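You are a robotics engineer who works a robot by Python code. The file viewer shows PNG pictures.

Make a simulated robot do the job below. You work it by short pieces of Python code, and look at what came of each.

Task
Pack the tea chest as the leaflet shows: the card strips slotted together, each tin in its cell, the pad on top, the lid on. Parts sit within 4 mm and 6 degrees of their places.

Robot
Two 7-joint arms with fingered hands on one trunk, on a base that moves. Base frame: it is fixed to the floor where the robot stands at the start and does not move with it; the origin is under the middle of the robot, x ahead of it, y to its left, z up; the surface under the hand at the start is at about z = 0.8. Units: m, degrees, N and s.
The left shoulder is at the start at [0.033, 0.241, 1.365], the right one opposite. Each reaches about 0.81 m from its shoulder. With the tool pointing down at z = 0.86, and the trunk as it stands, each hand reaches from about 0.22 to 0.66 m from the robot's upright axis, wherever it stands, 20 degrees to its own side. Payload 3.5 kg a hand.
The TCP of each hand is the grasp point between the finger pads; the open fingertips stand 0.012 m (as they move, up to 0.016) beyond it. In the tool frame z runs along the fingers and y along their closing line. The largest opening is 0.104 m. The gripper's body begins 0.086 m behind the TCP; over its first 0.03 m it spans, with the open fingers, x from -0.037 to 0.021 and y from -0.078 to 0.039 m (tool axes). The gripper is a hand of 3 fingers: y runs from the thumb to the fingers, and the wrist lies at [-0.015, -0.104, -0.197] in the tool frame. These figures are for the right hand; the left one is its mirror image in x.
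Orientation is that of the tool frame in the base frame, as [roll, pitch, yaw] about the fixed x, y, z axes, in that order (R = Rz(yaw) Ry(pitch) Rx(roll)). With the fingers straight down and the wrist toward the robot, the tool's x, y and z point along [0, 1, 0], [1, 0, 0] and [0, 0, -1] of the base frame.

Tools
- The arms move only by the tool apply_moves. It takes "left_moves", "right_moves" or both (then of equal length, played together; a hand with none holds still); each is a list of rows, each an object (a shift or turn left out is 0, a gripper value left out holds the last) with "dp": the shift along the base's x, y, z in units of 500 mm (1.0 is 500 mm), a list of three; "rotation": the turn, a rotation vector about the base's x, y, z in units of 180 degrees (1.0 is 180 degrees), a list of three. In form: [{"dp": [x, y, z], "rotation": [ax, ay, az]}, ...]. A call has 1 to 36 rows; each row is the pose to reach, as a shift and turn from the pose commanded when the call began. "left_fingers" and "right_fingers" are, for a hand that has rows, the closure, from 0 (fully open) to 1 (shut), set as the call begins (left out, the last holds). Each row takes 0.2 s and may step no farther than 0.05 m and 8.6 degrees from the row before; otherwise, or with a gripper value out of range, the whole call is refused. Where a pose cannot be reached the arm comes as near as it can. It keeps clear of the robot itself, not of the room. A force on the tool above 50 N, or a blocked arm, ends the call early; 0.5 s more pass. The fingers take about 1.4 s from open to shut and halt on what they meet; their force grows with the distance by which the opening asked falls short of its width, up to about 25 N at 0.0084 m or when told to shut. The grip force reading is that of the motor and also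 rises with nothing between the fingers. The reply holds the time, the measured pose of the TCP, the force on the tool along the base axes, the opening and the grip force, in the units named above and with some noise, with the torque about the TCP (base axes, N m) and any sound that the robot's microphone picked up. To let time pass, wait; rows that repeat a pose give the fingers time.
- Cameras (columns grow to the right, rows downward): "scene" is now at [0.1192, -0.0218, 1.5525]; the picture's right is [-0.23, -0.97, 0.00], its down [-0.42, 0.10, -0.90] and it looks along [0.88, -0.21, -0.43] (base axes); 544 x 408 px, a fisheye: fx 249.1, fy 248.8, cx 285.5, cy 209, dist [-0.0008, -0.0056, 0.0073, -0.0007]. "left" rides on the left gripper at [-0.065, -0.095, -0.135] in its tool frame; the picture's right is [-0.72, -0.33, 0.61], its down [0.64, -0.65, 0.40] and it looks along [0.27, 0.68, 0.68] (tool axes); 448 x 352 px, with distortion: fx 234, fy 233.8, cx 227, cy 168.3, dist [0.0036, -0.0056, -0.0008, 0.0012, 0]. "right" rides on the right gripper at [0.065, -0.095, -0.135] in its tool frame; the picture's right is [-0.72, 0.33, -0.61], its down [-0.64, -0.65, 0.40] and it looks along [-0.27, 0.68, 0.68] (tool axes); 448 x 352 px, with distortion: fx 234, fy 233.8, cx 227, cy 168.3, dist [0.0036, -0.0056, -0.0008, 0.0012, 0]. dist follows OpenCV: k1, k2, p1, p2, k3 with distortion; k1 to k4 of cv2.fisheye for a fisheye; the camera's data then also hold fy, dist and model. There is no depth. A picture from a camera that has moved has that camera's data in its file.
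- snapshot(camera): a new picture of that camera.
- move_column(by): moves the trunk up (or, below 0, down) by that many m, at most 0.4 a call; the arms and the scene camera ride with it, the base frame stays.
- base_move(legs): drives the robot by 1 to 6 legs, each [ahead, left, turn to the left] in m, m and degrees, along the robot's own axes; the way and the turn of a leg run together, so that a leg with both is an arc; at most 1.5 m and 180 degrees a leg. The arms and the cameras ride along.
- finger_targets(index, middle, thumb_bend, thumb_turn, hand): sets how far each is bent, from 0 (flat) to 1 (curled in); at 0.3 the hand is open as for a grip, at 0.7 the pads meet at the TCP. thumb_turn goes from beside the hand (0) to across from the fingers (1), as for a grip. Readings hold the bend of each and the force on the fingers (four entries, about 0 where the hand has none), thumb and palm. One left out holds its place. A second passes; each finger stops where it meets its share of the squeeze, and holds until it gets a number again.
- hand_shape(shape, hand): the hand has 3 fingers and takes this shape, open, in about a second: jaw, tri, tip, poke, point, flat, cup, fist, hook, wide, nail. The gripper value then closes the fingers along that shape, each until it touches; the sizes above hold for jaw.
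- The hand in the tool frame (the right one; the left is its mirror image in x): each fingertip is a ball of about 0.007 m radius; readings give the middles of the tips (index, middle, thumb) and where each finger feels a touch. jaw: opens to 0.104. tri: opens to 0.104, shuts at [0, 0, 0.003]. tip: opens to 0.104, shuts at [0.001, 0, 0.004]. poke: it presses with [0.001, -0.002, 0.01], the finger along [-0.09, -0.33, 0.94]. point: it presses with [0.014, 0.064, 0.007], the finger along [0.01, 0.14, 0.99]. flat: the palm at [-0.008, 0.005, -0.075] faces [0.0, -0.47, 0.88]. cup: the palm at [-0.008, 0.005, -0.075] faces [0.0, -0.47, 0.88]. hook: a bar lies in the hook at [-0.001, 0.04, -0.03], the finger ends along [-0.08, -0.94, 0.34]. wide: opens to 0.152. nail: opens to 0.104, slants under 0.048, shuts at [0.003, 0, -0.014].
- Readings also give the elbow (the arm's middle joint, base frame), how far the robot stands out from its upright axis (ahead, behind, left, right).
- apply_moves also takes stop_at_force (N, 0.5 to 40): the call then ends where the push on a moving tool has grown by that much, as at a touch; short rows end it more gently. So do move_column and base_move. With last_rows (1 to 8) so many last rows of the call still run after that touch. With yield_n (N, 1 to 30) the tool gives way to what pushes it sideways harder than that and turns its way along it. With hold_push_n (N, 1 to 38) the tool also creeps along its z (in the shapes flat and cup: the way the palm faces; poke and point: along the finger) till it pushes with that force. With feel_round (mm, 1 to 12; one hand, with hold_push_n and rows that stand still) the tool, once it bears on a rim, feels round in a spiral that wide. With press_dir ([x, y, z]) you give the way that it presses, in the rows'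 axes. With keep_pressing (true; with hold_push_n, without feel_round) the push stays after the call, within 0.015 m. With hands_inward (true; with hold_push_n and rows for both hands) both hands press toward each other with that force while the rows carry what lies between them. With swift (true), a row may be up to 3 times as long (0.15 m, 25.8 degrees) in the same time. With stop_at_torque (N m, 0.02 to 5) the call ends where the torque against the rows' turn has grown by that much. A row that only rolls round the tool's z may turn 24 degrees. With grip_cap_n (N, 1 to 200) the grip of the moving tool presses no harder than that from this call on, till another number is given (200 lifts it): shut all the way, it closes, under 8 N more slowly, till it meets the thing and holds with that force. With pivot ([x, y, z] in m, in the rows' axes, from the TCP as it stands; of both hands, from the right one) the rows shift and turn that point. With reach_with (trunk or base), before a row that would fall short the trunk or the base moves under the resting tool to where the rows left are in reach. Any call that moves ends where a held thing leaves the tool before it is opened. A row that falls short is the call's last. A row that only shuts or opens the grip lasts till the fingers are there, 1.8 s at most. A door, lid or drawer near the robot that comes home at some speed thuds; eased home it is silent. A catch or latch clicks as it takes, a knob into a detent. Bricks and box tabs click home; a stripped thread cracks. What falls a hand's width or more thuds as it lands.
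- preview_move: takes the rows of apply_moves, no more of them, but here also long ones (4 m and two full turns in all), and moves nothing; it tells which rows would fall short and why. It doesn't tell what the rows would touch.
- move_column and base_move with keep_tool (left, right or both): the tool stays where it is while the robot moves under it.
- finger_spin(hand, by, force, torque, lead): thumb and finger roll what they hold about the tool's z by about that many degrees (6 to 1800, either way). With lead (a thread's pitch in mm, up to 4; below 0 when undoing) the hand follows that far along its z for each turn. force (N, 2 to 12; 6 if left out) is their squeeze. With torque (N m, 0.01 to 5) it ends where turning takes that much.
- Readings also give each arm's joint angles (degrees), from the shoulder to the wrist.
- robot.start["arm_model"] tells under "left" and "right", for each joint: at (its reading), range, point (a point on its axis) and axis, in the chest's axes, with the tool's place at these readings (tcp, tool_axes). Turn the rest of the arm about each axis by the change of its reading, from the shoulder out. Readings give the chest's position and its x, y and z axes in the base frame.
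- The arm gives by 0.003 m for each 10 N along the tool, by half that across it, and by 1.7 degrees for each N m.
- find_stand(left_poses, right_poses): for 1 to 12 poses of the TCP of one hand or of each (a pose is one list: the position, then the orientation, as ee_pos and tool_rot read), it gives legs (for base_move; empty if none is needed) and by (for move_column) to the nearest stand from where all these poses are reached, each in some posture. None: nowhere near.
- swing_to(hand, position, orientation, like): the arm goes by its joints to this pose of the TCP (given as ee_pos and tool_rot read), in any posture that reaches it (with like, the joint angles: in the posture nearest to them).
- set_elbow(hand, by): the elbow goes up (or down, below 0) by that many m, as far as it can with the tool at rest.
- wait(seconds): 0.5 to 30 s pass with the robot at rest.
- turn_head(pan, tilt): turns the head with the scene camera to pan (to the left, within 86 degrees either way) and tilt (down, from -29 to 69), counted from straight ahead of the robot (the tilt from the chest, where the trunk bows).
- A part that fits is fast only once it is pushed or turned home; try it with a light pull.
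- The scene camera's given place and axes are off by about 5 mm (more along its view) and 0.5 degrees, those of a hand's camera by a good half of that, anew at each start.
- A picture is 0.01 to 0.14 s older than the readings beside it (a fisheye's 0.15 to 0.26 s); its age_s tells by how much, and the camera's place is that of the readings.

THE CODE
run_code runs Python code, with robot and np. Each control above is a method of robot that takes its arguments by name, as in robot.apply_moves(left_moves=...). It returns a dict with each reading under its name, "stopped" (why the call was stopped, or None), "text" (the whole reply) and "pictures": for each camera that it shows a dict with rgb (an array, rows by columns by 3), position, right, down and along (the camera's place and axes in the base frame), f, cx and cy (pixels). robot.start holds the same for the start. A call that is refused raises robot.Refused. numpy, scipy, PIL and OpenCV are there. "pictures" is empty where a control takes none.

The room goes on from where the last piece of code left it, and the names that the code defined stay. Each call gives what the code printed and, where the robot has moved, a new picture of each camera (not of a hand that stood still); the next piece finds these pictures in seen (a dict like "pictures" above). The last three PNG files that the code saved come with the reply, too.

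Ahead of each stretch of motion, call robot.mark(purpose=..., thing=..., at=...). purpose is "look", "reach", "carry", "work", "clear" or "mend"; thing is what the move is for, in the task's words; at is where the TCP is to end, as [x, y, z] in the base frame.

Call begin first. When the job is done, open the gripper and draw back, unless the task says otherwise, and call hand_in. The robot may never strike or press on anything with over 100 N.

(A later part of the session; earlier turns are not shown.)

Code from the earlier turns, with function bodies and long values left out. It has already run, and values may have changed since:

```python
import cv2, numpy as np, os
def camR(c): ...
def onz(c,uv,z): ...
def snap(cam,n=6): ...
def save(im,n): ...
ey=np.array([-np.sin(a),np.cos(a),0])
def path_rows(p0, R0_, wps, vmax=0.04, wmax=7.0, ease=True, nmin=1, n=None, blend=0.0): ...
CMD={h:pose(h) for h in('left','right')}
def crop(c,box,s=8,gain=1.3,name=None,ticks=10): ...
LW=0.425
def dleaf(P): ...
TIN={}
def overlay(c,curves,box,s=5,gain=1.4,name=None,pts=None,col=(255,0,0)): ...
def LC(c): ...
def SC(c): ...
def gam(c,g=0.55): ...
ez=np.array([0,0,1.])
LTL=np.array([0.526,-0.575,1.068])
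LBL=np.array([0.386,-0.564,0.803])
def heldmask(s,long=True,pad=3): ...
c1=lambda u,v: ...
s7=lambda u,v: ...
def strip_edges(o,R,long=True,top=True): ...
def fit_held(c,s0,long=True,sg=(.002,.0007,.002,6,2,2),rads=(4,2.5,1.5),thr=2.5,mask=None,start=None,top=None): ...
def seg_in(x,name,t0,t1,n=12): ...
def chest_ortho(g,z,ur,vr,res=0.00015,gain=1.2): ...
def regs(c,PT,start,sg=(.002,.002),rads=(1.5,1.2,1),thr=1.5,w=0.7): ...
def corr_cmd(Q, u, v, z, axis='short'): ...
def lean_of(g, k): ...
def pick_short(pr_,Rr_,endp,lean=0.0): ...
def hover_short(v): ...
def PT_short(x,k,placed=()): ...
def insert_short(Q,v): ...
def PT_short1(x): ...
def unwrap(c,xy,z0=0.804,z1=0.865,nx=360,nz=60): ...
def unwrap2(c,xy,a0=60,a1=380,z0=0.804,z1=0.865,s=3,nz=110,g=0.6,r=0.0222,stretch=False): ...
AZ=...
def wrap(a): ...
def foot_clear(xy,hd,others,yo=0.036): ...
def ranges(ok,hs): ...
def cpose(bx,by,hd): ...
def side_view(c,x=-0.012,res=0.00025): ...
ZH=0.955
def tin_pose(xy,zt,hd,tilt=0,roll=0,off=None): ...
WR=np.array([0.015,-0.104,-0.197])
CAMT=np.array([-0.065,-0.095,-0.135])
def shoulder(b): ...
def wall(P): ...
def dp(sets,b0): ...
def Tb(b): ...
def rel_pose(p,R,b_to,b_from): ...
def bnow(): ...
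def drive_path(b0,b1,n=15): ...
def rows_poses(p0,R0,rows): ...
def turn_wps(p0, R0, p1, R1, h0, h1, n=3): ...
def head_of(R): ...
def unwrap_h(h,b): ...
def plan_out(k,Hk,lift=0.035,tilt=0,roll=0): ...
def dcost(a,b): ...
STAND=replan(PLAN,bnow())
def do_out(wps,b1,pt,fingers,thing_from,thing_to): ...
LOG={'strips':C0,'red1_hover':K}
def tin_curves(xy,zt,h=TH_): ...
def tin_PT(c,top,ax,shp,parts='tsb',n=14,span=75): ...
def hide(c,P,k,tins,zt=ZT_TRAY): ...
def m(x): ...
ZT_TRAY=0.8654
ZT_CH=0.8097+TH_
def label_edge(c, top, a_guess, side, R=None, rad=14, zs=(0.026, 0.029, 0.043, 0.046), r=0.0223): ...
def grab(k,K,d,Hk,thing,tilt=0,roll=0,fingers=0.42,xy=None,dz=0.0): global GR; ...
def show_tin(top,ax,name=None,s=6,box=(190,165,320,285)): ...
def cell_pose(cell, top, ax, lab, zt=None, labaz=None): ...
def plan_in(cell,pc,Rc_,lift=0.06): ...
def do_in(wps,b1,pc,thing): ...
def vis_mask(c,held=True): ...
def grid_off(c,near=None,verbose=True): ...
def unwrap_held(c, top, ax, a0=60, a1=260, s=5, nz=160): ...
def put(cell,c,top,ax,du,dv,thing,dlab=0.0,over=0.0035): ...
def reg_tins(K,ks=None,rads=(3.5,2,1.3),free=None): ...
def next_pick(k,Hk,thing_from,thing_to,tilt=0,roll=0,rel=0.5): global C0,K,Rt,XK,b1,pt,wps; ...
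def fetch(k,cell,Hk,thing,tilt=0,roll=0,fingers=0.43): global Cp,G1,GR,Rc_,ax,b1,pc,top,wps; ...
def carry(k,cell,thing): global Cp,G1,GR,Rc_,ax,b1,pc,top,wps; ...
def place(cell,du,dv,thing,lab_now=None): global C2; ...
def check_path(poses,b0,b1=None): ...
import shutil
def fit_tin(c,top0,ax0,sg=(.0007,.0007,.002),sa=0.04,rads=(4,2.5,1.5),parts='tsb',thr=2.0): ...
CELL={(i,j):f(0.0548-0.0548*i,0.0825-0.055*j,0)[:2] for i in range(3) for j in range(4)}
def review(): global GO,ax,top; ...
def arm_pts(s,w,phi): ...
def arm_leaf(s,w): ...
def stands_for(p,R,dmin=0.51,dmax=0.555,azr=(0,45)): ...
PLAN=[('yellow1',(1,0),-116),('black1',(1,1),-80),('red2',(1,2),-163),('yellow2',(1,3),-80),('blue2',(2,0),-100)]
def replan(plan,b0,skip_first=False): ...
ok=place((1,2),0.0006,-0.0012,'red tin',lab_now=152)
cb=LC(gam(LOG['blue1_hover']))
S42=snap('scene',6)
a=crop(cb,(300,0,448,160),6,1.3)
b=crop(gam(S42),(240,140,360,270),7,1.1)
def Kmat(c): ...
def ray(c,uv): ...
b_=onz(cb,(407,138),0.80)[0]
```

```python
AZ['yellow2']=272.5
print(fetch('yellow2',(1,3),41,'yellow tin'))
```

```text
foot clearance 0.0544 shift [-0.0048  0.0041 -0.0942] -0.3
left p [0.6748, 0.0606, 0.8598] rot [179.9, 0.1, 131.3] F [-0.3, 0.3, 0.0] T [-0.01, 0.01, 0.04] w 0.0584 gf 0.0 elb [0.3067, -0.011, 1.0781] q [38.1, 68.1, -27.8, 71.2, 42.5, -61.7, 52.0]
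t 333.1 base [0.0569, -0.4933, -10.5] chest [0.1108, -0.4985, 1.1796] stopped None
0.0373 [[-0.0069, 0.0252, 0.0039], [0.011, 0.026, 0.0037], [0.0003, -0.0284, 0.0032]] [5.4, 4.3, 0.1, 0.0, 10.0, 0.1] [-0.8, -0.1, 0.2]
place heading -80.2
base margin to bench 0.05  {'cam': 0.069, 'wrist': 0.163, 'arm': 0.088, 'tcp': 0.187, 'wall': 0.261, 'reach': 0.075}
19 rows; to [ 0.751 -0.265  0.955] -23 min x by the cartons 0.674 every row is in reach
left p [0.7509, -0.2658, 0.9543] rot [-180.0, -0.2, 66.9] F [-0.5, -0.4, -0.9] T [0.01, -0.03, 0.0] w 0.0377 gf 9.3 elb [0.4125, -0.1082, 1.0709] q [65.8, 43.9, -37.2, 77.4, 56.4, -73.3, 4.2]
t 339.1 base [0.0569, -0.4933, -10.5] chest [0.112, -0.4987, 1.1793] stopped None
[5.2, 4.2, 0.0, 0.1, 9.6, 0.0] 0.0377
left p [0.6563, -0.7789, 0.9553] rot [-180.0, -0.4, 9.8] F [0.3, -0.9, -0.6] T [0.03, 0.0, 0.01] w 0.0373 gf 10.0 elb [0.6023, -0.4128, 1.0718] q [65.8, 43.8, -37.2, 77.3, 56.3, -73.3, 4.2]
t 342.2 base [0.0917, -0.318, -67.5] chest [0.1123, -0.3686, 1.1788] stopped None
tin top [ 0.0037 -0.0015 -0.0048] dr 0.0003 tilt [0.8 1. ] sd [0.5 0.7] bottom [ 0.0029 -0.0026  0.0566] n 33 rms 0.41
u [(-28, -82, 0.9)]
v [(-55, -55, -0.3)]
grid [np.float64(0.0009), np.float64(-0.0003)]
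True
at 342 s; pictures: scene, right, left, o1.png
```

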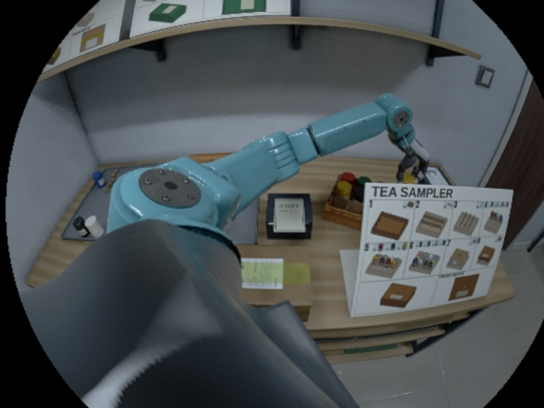

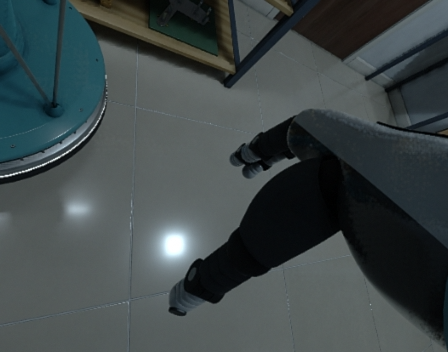

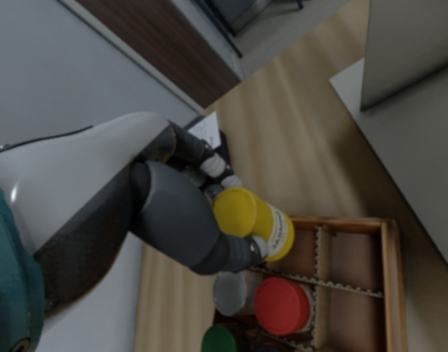

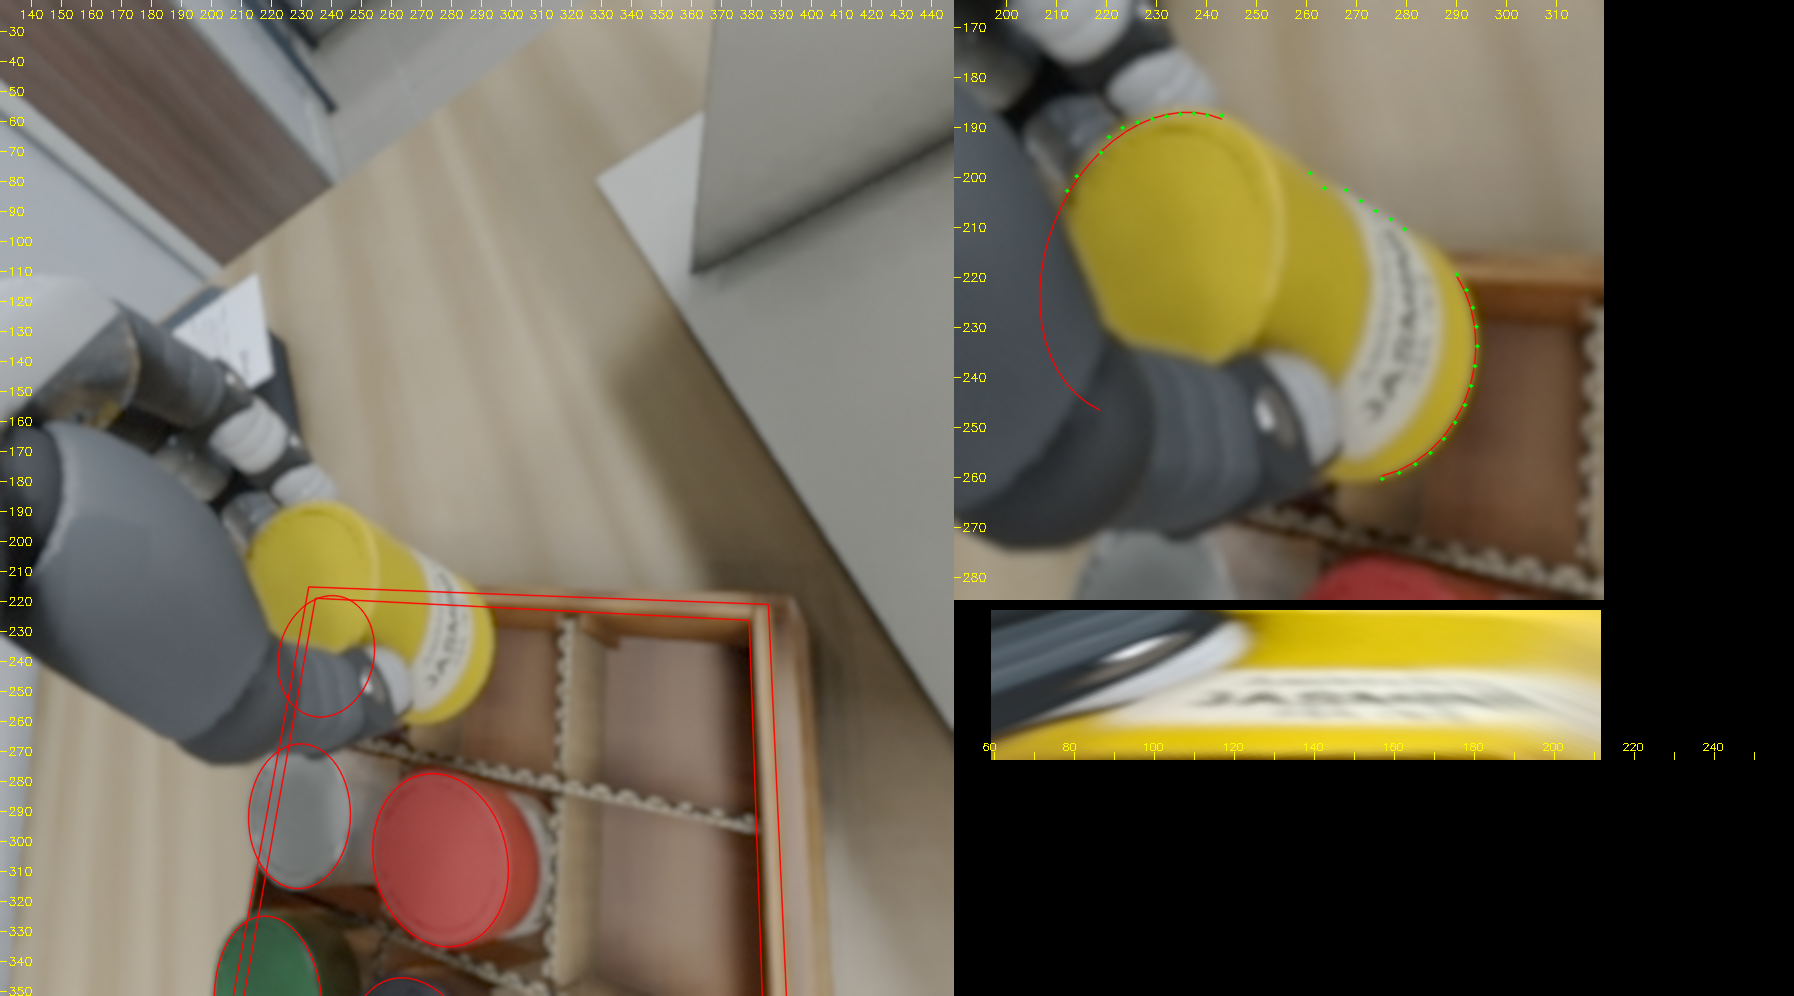

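```python
def leaf_curve():
    u=(LTL-LBL); H=np.linalg.norm(u); u=u/H; w=-ey-(-ey@u)*u; w/=np.linalg.norm(w)
    C=[LBL,LTL,LTL+w*LW,LBL+w*LW,LBL]; return [np.vstack([np.linspace(a,b,20) for a,b in zip(C[:-1],C[1:])])]
print(LBL,LTL,LW,ey,leaf_curve()[0][39])
S43=snap('scene',6)
a=overlay(SC(gam(S43)),leaf_curve(),(330,90,530,330),4,1.0); g=LC(gam(LOG['red2_cell']))
cur=leaf_curve()[0]; v=(cur-g['position'])@g['along']; 
b=overlay(g,[cur[i:i+2] for i in range(len(cur)-1) if v[i]>0.1 and v[i+1]>0.1],(0,0,400,240),4,1.1)
save(a,'o1.png'); save(b,'o2.png')
for cell,Hp,roll in(((2,0),-100,0),((2,1),-165,0),((2,2),-84,0),((2,2),-84,-3),((2,3),-81,-12),((2,3),-81,-14),((1,3),-80,0)):
    p,R=tin_pose(CELL[cell],ZT_CH,Hp,0,roll); print(cell,Hp,roll,(p+R.apply(CAMT)).round(3),min(dleaf(p+R.apply(CAMT)+ez*z)[0] for z in np.linspace(0,0.09,10)).round(3),dleaf(p+R.apply(WR))[0].round(3))
```

```text
[ 0.386 -0.564  0.803] [ 0.526 -0.575  1.068] 0.425 [0.0785 0.9969 0.    ] [ 0.4927 -0.9987  1.068 ]
(2, 0) -100 0 [ 0.645 -0.501  1.001] 0.14 0.211
(2, 1) -165 0 [ 0.742 -0.564  1.001] 0.217 0.25
(2, 2) -84 0 [ 0.566 -0.616  1.001] 0.043 0.12
(2, 2) -84 -3 [ 0.572 -0.615  1.004] 0.05 0.13
(2, 3) -81 -12 [ 0.563 -0.664  1.012] 0.044 0.131
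(2, 3) -81 -14 [ 0.568 -0.663  1.013] 0.049 0.137
(1, 3) -80 0 [ 0.581 -0.696  1.001] 0.065 0.14
at 342 s; pictures: o1.png, o2.png
```

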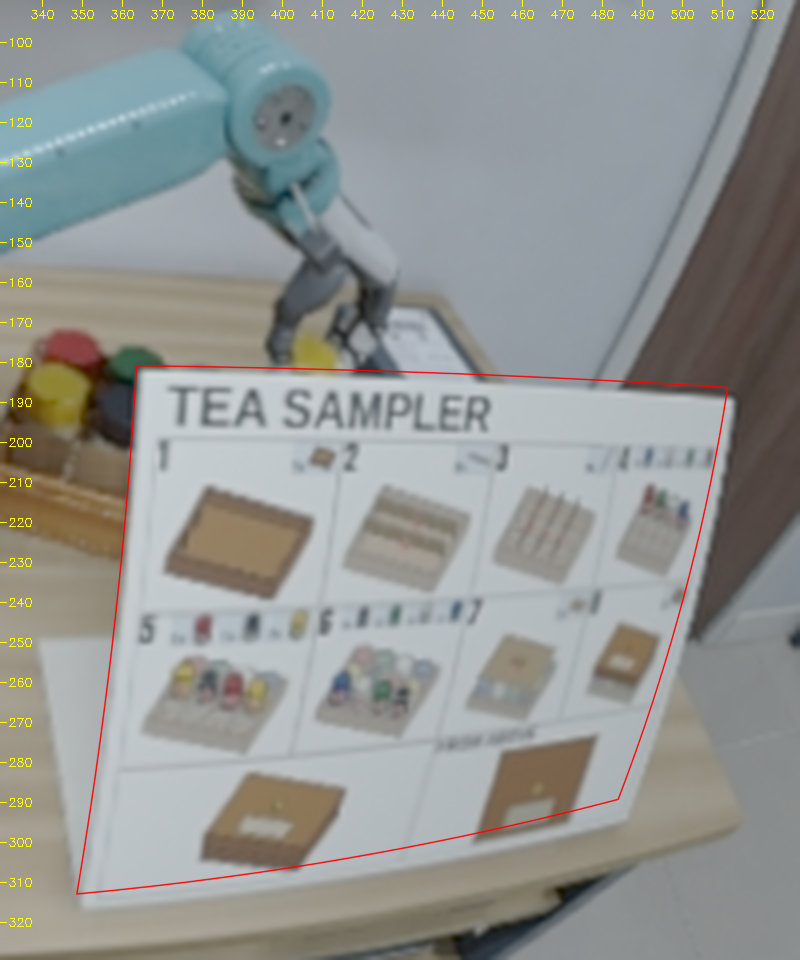

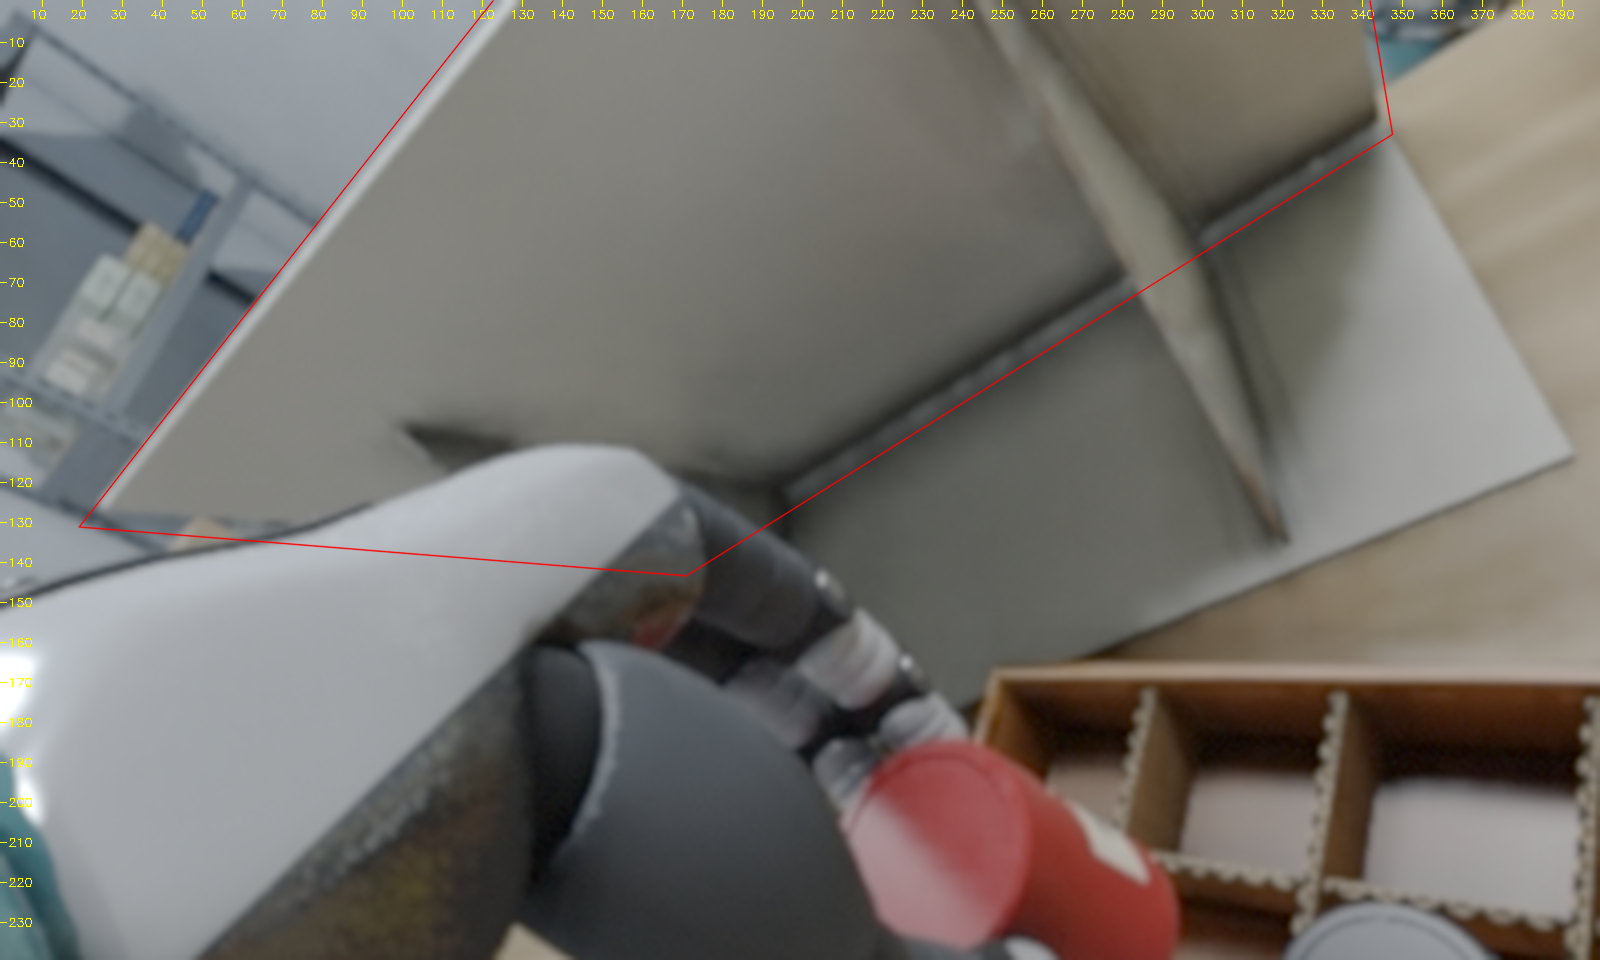

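```python
ok=place((1,3),0.0005,-0.0003,'yellow tin',lab_now=151.8); print(ok); shutil.copy('o1.png','o3.png')
if ok:
    PLAN=[('blue2',(2,0),-100),('white1',(2,1),-165)]
    STAND.update(replan(PLAN,bnow()))
    print(next_pick('blue2',17,'yellow tin','blue tin',rel=0.52))
```

```text
shift [ 0.0047  0.0002 -0.0896] [-0.5 -0.3 -0.5] heading -80.8
left p [0.661, -0.7794, 0.8662] rot [179.5, -0.6, 9.4] F [-0.4, 0.4, 0.9] T [0.04, 0.03, 0.0] w 0.0373 gf 12.8 elb [0.5891, -0.4019, 1.0366] q [57.1, 41.8, -37.7, 72.1, 54.0, -61.3, 0.3]
t 347.0 base [0.0918, -0.3179, -67.6] chest [0.1125, -0.3684, 1.1788] stopped stopped in row 14 (left hand): the force on the tool changed by as much as was asked; the commanded pose now lies on the row's line, as far along as the tool got
above planned 0.0005 xy err [ 0.     -0.0007]
True
{'blue2': [0.13, 0.06, -35.0], (2, 0): [0.1, -0.25, -52.5], 'white1': [0.07, -0.38, -10.0], (2, 1): [0.1, -0.48, -42.5]}
base margin to bench 0.023  {'cam': 0.073, 'wrist': 0.138, 'arm': 0.086, 'tcp': 0.213, 'wall': 0.07, 'reach': 0.052}
15 rows; to [ 0.919 -0.559  0.955] -16 every row is in reach
left fingertips at the last pose, as now bent (base frame): [[0.941, -0.572, 0.856], [0.946, -0.556, 0.857], [0.891, -0.553, 0.857]]
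False
at 347 s; pictures: scene, left, o1.png, o3.png
```

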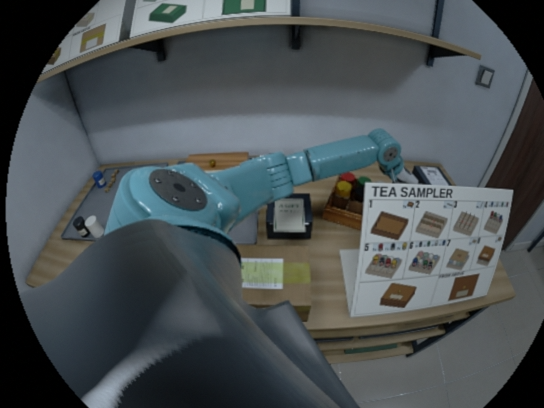

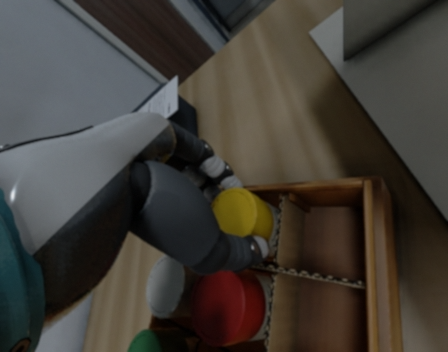

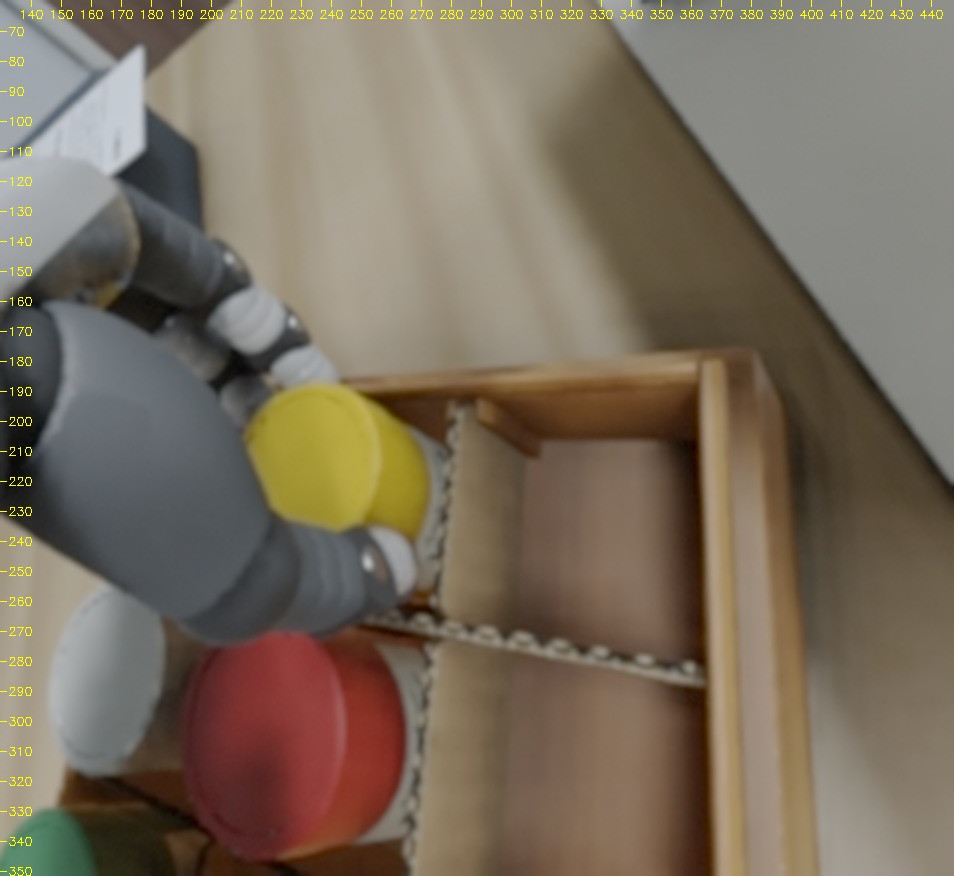

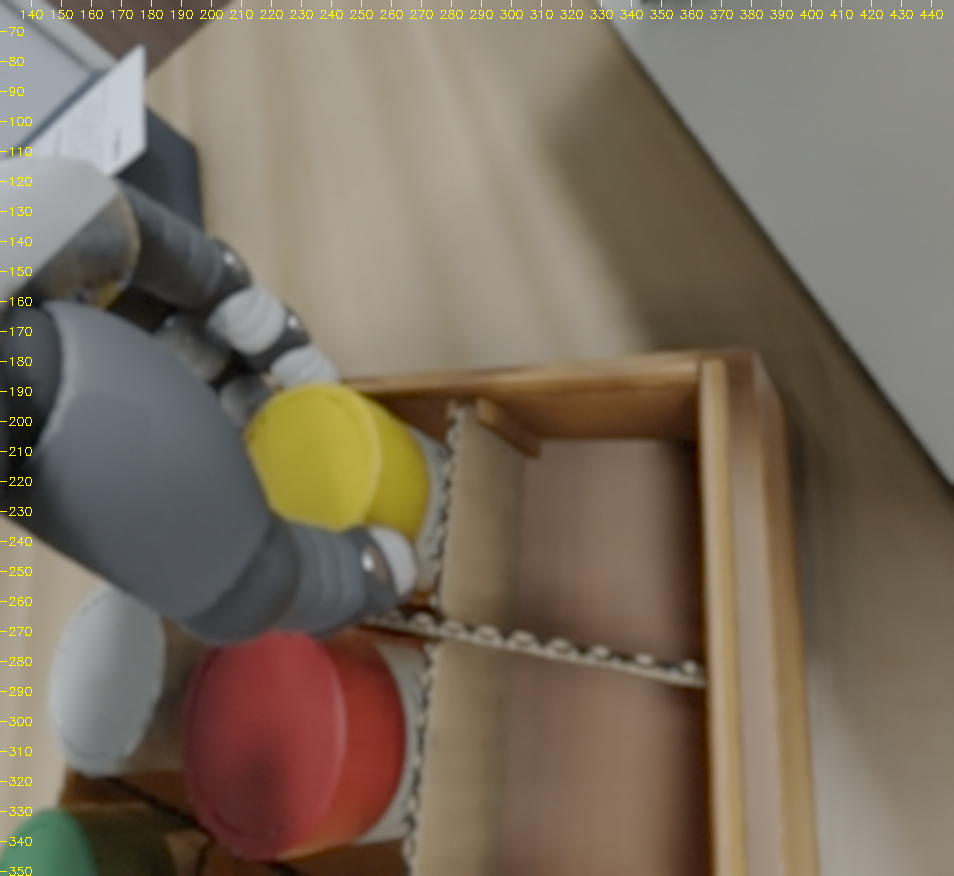

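```python
HOV_BACK=0.0
def plan_out(k,Hk,lift=0.035,tilt=0,roll=0):
    b0=bnow(); b1=STAND[k]; p,R=CMD['left']
    pt,Rt=tin_pose(TIN[k],ZT_TRAY,Hk,tilt,roll); ph=pt.copy(); ph[2]=ZH
    e=np.r_[pt[:2]-np.array(b1[:2]),0]; ph-=e/np.linalg.norm(e)*HOV_BACK
    pr,Rr=rel_pose(ph,Rt,b1,b0); p1=p+ez*lift; p2=p+ez*(lift+0.025)
    wps=[(p1,R),(p2,R)]+turn_wps(p2,R,pr,Rr,unwrap_h(head_of(R),b0),unwrap_h(head_of(Rr),b0))
    rows=path_rows(p,R,wps,vmax=0.03,wmax=7.5,blend=1.2)
    o=check_path(rows_poses(p,R,rows),b0,b1)
    t=robot.preview_move(left_moves=path_rows(p,R,wps+[rel_pose(pt,Rt,b1,b0)],vmax=0.045,wmax=8.3,ease=False))['text']; print(len(rows),'rows; to',pr.round(3),round(head_of(Rr)),t[:300].split('\n')[0])
    plan_out.good=t.startswith('every') and o['cam']>0.04 and o['wrist']>0.07 and o['wall']>0.09 and o['arm']>0.075
    return wps,b1,pt,Rt
HOV_BACK=0.05
print(next_pick('blue2',17,'yellow tin','blue tin',rel=0.52)); HOV_BACK=0.0
```

```text
base margin to bench 0.023  {'cam': 0.072, 'wrist': 0.138, 'arm': 0.086, 'tcp': 0.213, 'wall': 0.12, 'reach': 0.08}
15 rows; to [ 0.871 -0.545  0.955] -16 every row is in reach
left p [0.8701, -0.5461, 0.9551] rot [-180.0, 0.3, 74.4] F [0.8, 0.6, -1.0] T [-0.05, -0.02, 0.0] w 0.0493 gf 0.0 elb [0.6371, -0.2648, 1.1086] q [44.4, 72.2, -23.1, 80.8, 45.2, -76.7, 50.7]
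t 351.6 base [0.0918, -0.3179, -67.6] chest [0.1129, -0.3698, 1.1784] stopped None
left p [0.9015, 0.2922, 0.954] rot [180.0, 0.2, 107.1] F [0.2, 0.1, -0.3] T [0.0, -0.01, 0.02] w 0.0493 gf 0.0 elb [0.5496, 0.4015, 1.1078] q [44.5, 72.1, -23.1, 80.7, 45.1, -76.7, 50.5]
t 354.3 base [0.1233, 0.0588, -34.8] chest [0.1678, 0.03, 1.178] stopped None
n 56 med|r| 0.209 cost 7.4
{'blue2': [0.2, 0.2]} [ 0.0001 -0.0001 -0.0012 -0.0007  0.0012  0.0002]
True
at 354 s; pictures: scene, right, left, o2.png, o1.png
```

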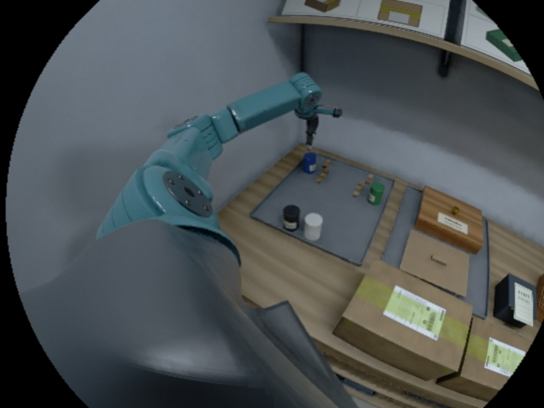

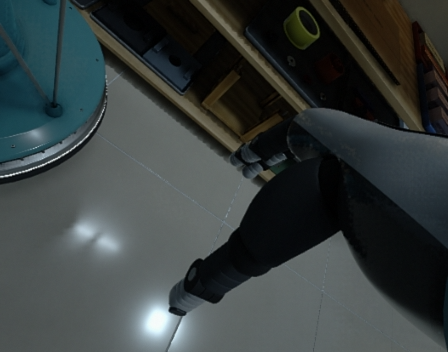

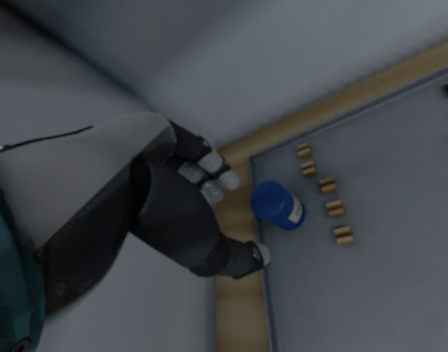

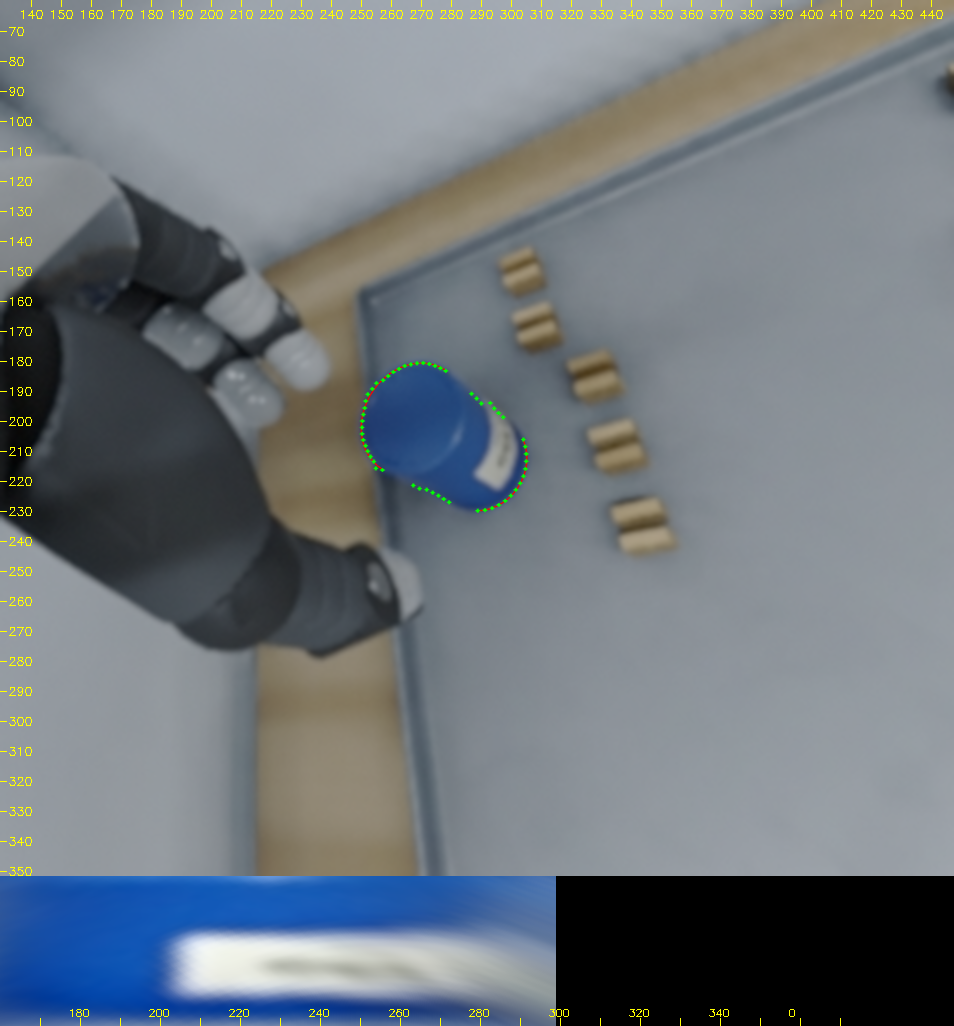

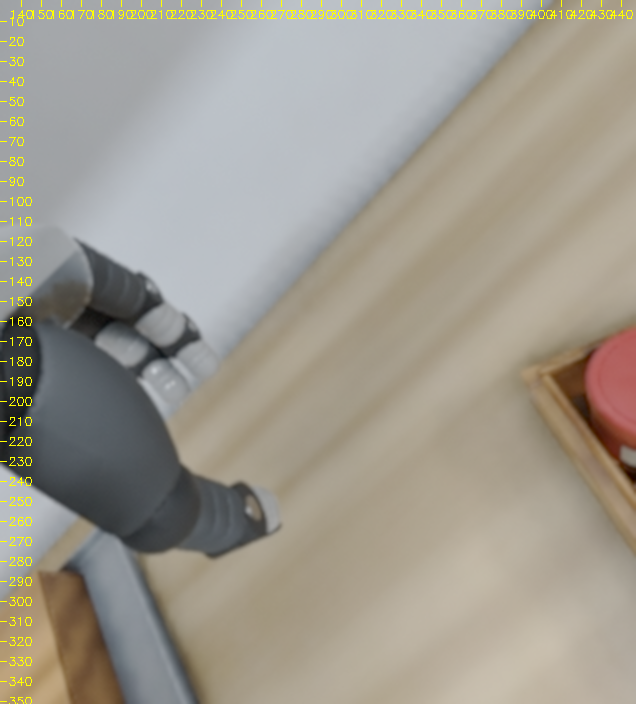

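```python
def check_path(poses,b0,b1=None):
    L=[(p,R,b0) for p,R in poses]
    if b1 is not None:
        dpth=drive_path(b0,b1); L+=[(*rel_pose(*poses[-1],b0,b),b) for b in dpth]
        print('base margin to bench',min(0.41+0.085*b[1]-b[0]-0.24 for b in dpth).round(3),end='  ')
    o={}
    for p,R,b in L:
        w=p+R.apply(WR); cam=p+R.apply(CAMT); s=shoulder(b); H=np.array([w,cam,p])
        for k,v in dict(cam=dleaf(cam)[0],wrist=dleaf(w)[0],arm=arm_leaf(s,w),tcp=dleaf(p)[0],wall=min(wall(H).min(),(1.08+0.085*H[:,1]-H[:,0]).min()),elbow=wall(arm_pts(s,w,75)).min(),reach=0.583-np.linalg.norm(w-s)).items(): o[k]=min(o.get(k,9),v)
    print({k:round(float(v),3) for k,v in o.items()})
    return o
def plan_in(cell,pc,Rc_,lift=0.06):
    b0=bnow(); b1=STAND[cell]; p,R=CMD['left']; ph=pc.copy(); ph[2]=ZH
    pr,Rr=rel_pose(ph,Rc_,b1,b0); p1=p+ez*(lift-0.02); p2=p+ez*(lift+0.012)
    wps=[(p1,R),(p2,R)]+turn_wps(p2,R,pr,Rr,unwrap_h(head_of(R),b0),unwrap_h(head_of(Rr),b0))
    rows=path_rows(p,R,wps,vmax=0.025,wmax=7.5,blend=1.0); P=rows_poses(p,R,rows)
    o=check_path(P,b0,b1); o2=check_path([(pc+ez*z,Rc_) for z in(0,.03,.06)],b1)
    tr=np.array([q[0] for q in P]+[rel_pose(*P[-1],b0,b)[0] for b in drive_path(b0,b1,30)]); k=(tr[:,1]>-0.53)&(tr[:,1]<0.05)
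    mx=(tr[k,0]-0.587-0.13*(tr[k,1]-0.006)).min()
    t=robot.preview_move(left_moves=path_rows(p,R,wps+[rel_pose(pc,Rc_,b1,b0)],vmax=0.045,wmax=8.3,ease=False))['text']
    print(len(rows),'rows; to',pr.round(3),round(head_of(Rr)),'room to the cartons',mx.round(3),t[:250].split('\n')[0])
    good=t.startswith('every') and mx>0.055 and min(o['cam'],o2['cam'])>0.038 and o['wrist']>0.07 and o['wall']>0.08 and min(o['arm'],o2['arm'])>0.078 and o['elbow']>0.085
    return wps,b1,good
pt,Rt=tin_pose(XK['blue2'],ZT_TRAY,17); check_path([(pt+ez*0.045,Rt),(pt,Rt)],bnow())
print(fetch('blue2',(2,0),17,'blue tin'))
```

```text
{'cam': 0.865, 'wrist': 0.92, 'arm': 0.823, 'tcp': 0.99, 'wall': 0.134, 'elbow': 0.114, 'reach': 0.036}
foot clearance 0.2019 shift [ 0.0514  0.0117 -0.0953] -0.0
left p [0.953, 0.3034, 0.8595] rot [180.0, 0.2, 107.1] F [1.2, 0.0, -0.3] T [-0.02, -0.01, -0.01] w 0.0585 gf 0.0 elb [0.5734, 0.3441, 1.0646] q [51.2, 57.8, -26.9, 53.2, 37.4, -60.9, 39.3]
t 356.4 base [0.1232, 0.0592, -34.7] chest [0.1677, 0.0302, 1.178] stopped None
0.0385 [[-0.0057, 0.0253, 0.0038], [0.0123, 0.0258, 0.0037], [-0.0009, -0.0278, 0.0025]] [7.4, 5.5, 0.1, 0.1, 12.8, 0.0] [-0.5, -0.2, -0.5]
place heading -100.2
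base margin to bench 0.039  {'cam': 0.142, 'wrist': 0.227, 'arm': 0.212, 'tcp': 0.202, 'wall': 0.133, 'elbow': 0.1, 'reach': 0.038}
{'cam': 0.141, 'wrist': 0.211, 'arm': 0.202, 'tcp': 0.215, 'wall': 0.311, 'elbow': 0.657, 'reach': 0.049}
23 rows; to [ 0.798 -0.098  0.955] -82 room to the cartons 0.203 every row is in reach
left p [0.7965, -0.098, 0.9558] rot [180.0, -0.1, 7.5] F [-0.2, -0.1, -0.9] T [0.02, 0.0, -0.01] w 0.0385 gf 13.8 elb [0.6062, 0.1923, 1.0751] q [71.3, 32.0, -36.8, 64.5, 70.4, -78.5, -31.8]
t 363.2 base [0.1232, 0.0592, -34.7] chest [0.1675, 0.031, 1.179] stopped None
[7.6, 5.9, 0.0, 0.1, 13.0, 0.0] 0.0385
left p [0.6905, -0.6044, 0.9563] rot [-179.9, -0.1, -10.1] F [-0.1, -0.2, -0.7] T [0.0, -0.01, -0.01] w 0.0373 gf 14.2 elb [0.5979, -0.2657, 1.0711] q [71.2, 32.0, -36.8, 64.6, 70.4, -78.4, -31.8]
t 365.6 base [0.0937, -0.2493, -52.7] chest [0.1299, -0.2911, 1.1785] stopped None
tin top [ 0.003  -0.0011 -0.0047] dr 0.0003 tilt [0.3 0.6] sd [0.6 0.7] bottom [ 0.0026 -0.0017  0.0567] n 35 rms 0.41
u []
v [(0, -55, -0.7)]
grid [None, np.float64(-0.0007)]
True
at 366 s; pictures: scene, right, left, o1.png
```

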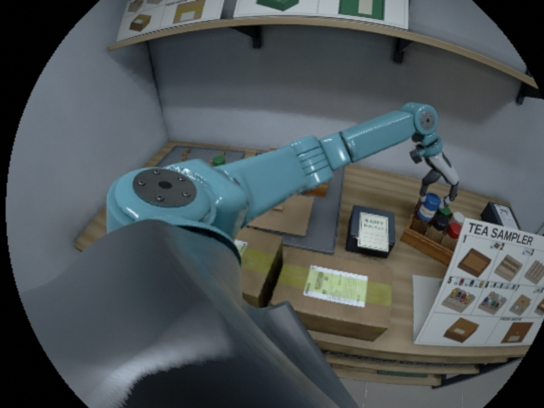

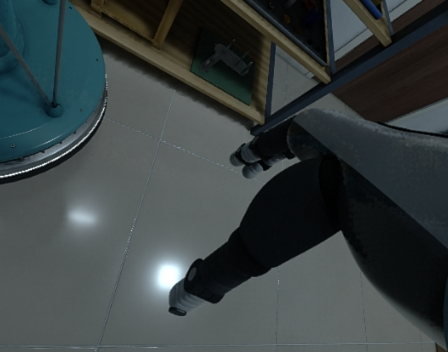

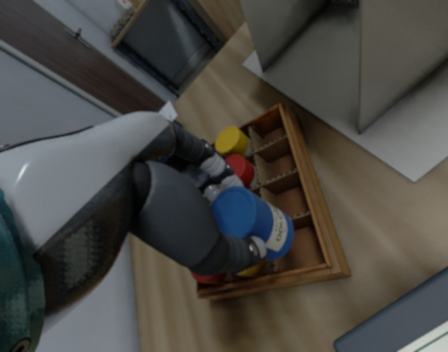

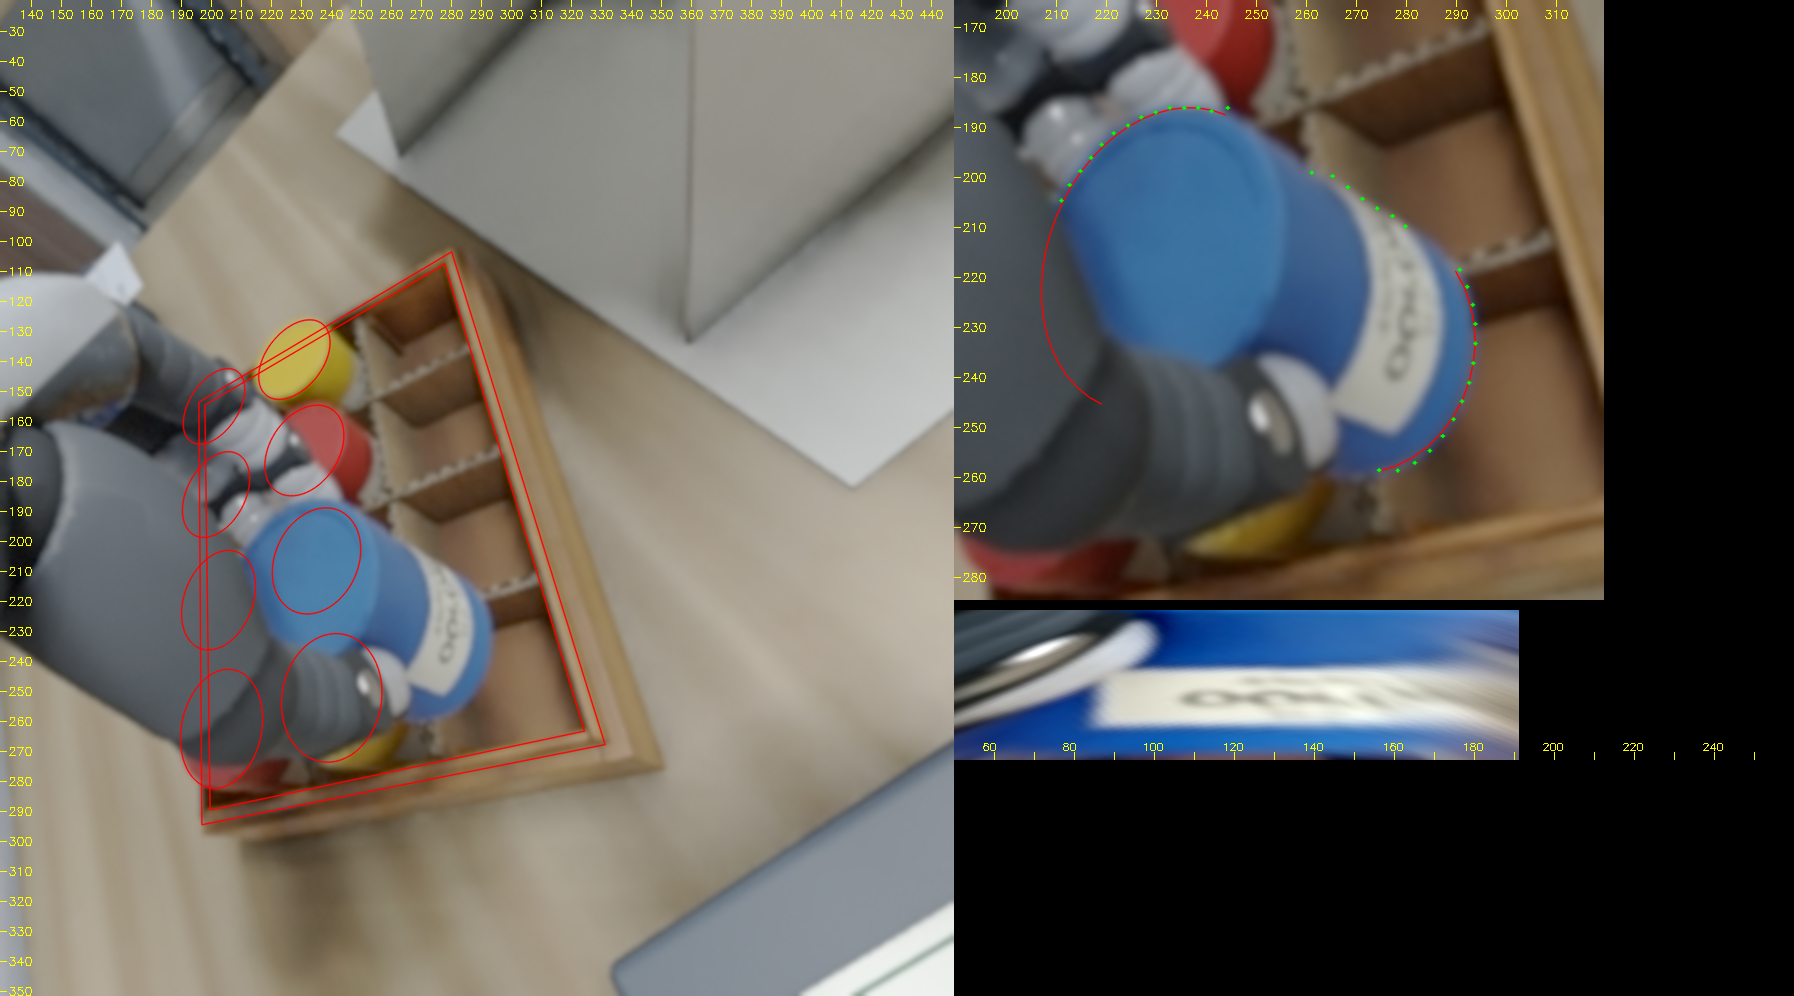

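```python
ok=place((2,0),0.0002,-0.0003,'blue tin',lab_now=149.8); print(ok); shutil.copy('o1.png','o3.png')
if ok:
    STAND['white1']=np.array([0.105,-0.31,-12.5])
    print(next_pick('white1',78,'blue tin','white tin',rel=0.52))
```

```text
shift [ 0.0003 -0.0018 -0.0897] [-0.3 -0.   1.5] heading -98.6
left p [0.6917, -0.6072, 0.8662] rot [179.5, 0.0, -8.5] F [-0.9, -0.1, 0.5] T [0.05, -0.02, 0.05] w 0.0373 gf 14.0 elb [0.5834, -0.2628, 1.0378] q [62.9, 29.9, -36.8, 60.0, 68.3, -68.2, -36.8]
t 370.4 base [0.0936, -0.2497, -52.8] chest [0.1298, -0.2914, 1.1785] stopped stopped in row 14 (left hand): the force on the tool changed by as much as was asked; the commanded pose now lies on the row's line, as far along as the tool got
above planned -0.0004 xy err [ 0.0009 -0.001 ]
True
base margin to bench 0.039  {'cam': 0.14, 'wrist': 0.207, 'arm': 0.199, 'tcp': 0.224, 'wall': 0.209, 'elbow': 0.327, 'reach': 0.053}
22 rows; to [ 0.85  -0.247  0.955] 38 every row is in reach
left p [0.8507, -0.247, 0.9533] rot [180.0, -0.1, 127.6] F [-0.2, 0.6, 0.7] T [0.02, 0.0, 0.03] w 0.0493 gf 0.0 elb [0.6051, -0.0772, 1.0679] q [40.8, 62.6, -14.3, 91.1, 26.4, -110.5, 84.1]
t 376.5 base [0.0936, -0.2497, -52.8] chest [0.13, -0.2914, 1.1783] stopped None
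left p [0.6805, 0.1754, 0.9553] rot [179.8, -0.1, 167.7] F [0.6, -0.8, 0.8] T [0.02, 0.0, 0.0] w 0.0493 gf 0.0 elb [0.388, 0.1469, 1.068] q [40.9, 62.5, -14.5, 91.1, 26.3, -110.5, 84.1]
t 378.9 base [0.1038, -0.3093, -12.7] chest [0.1575, -0.3189, 1.1799] stopped None
n 69 med|r| 0.276 cost 16.6
{'white1': [0.5, 0.6], 'black2': [-0.4, -0.8]} [-0.0004 -0.0003  0.0004  0.0021 -0.0009 -0.0006]
True
at 379 s; pictures: scene, right, left, o3.png, o2.png, o1.png
```

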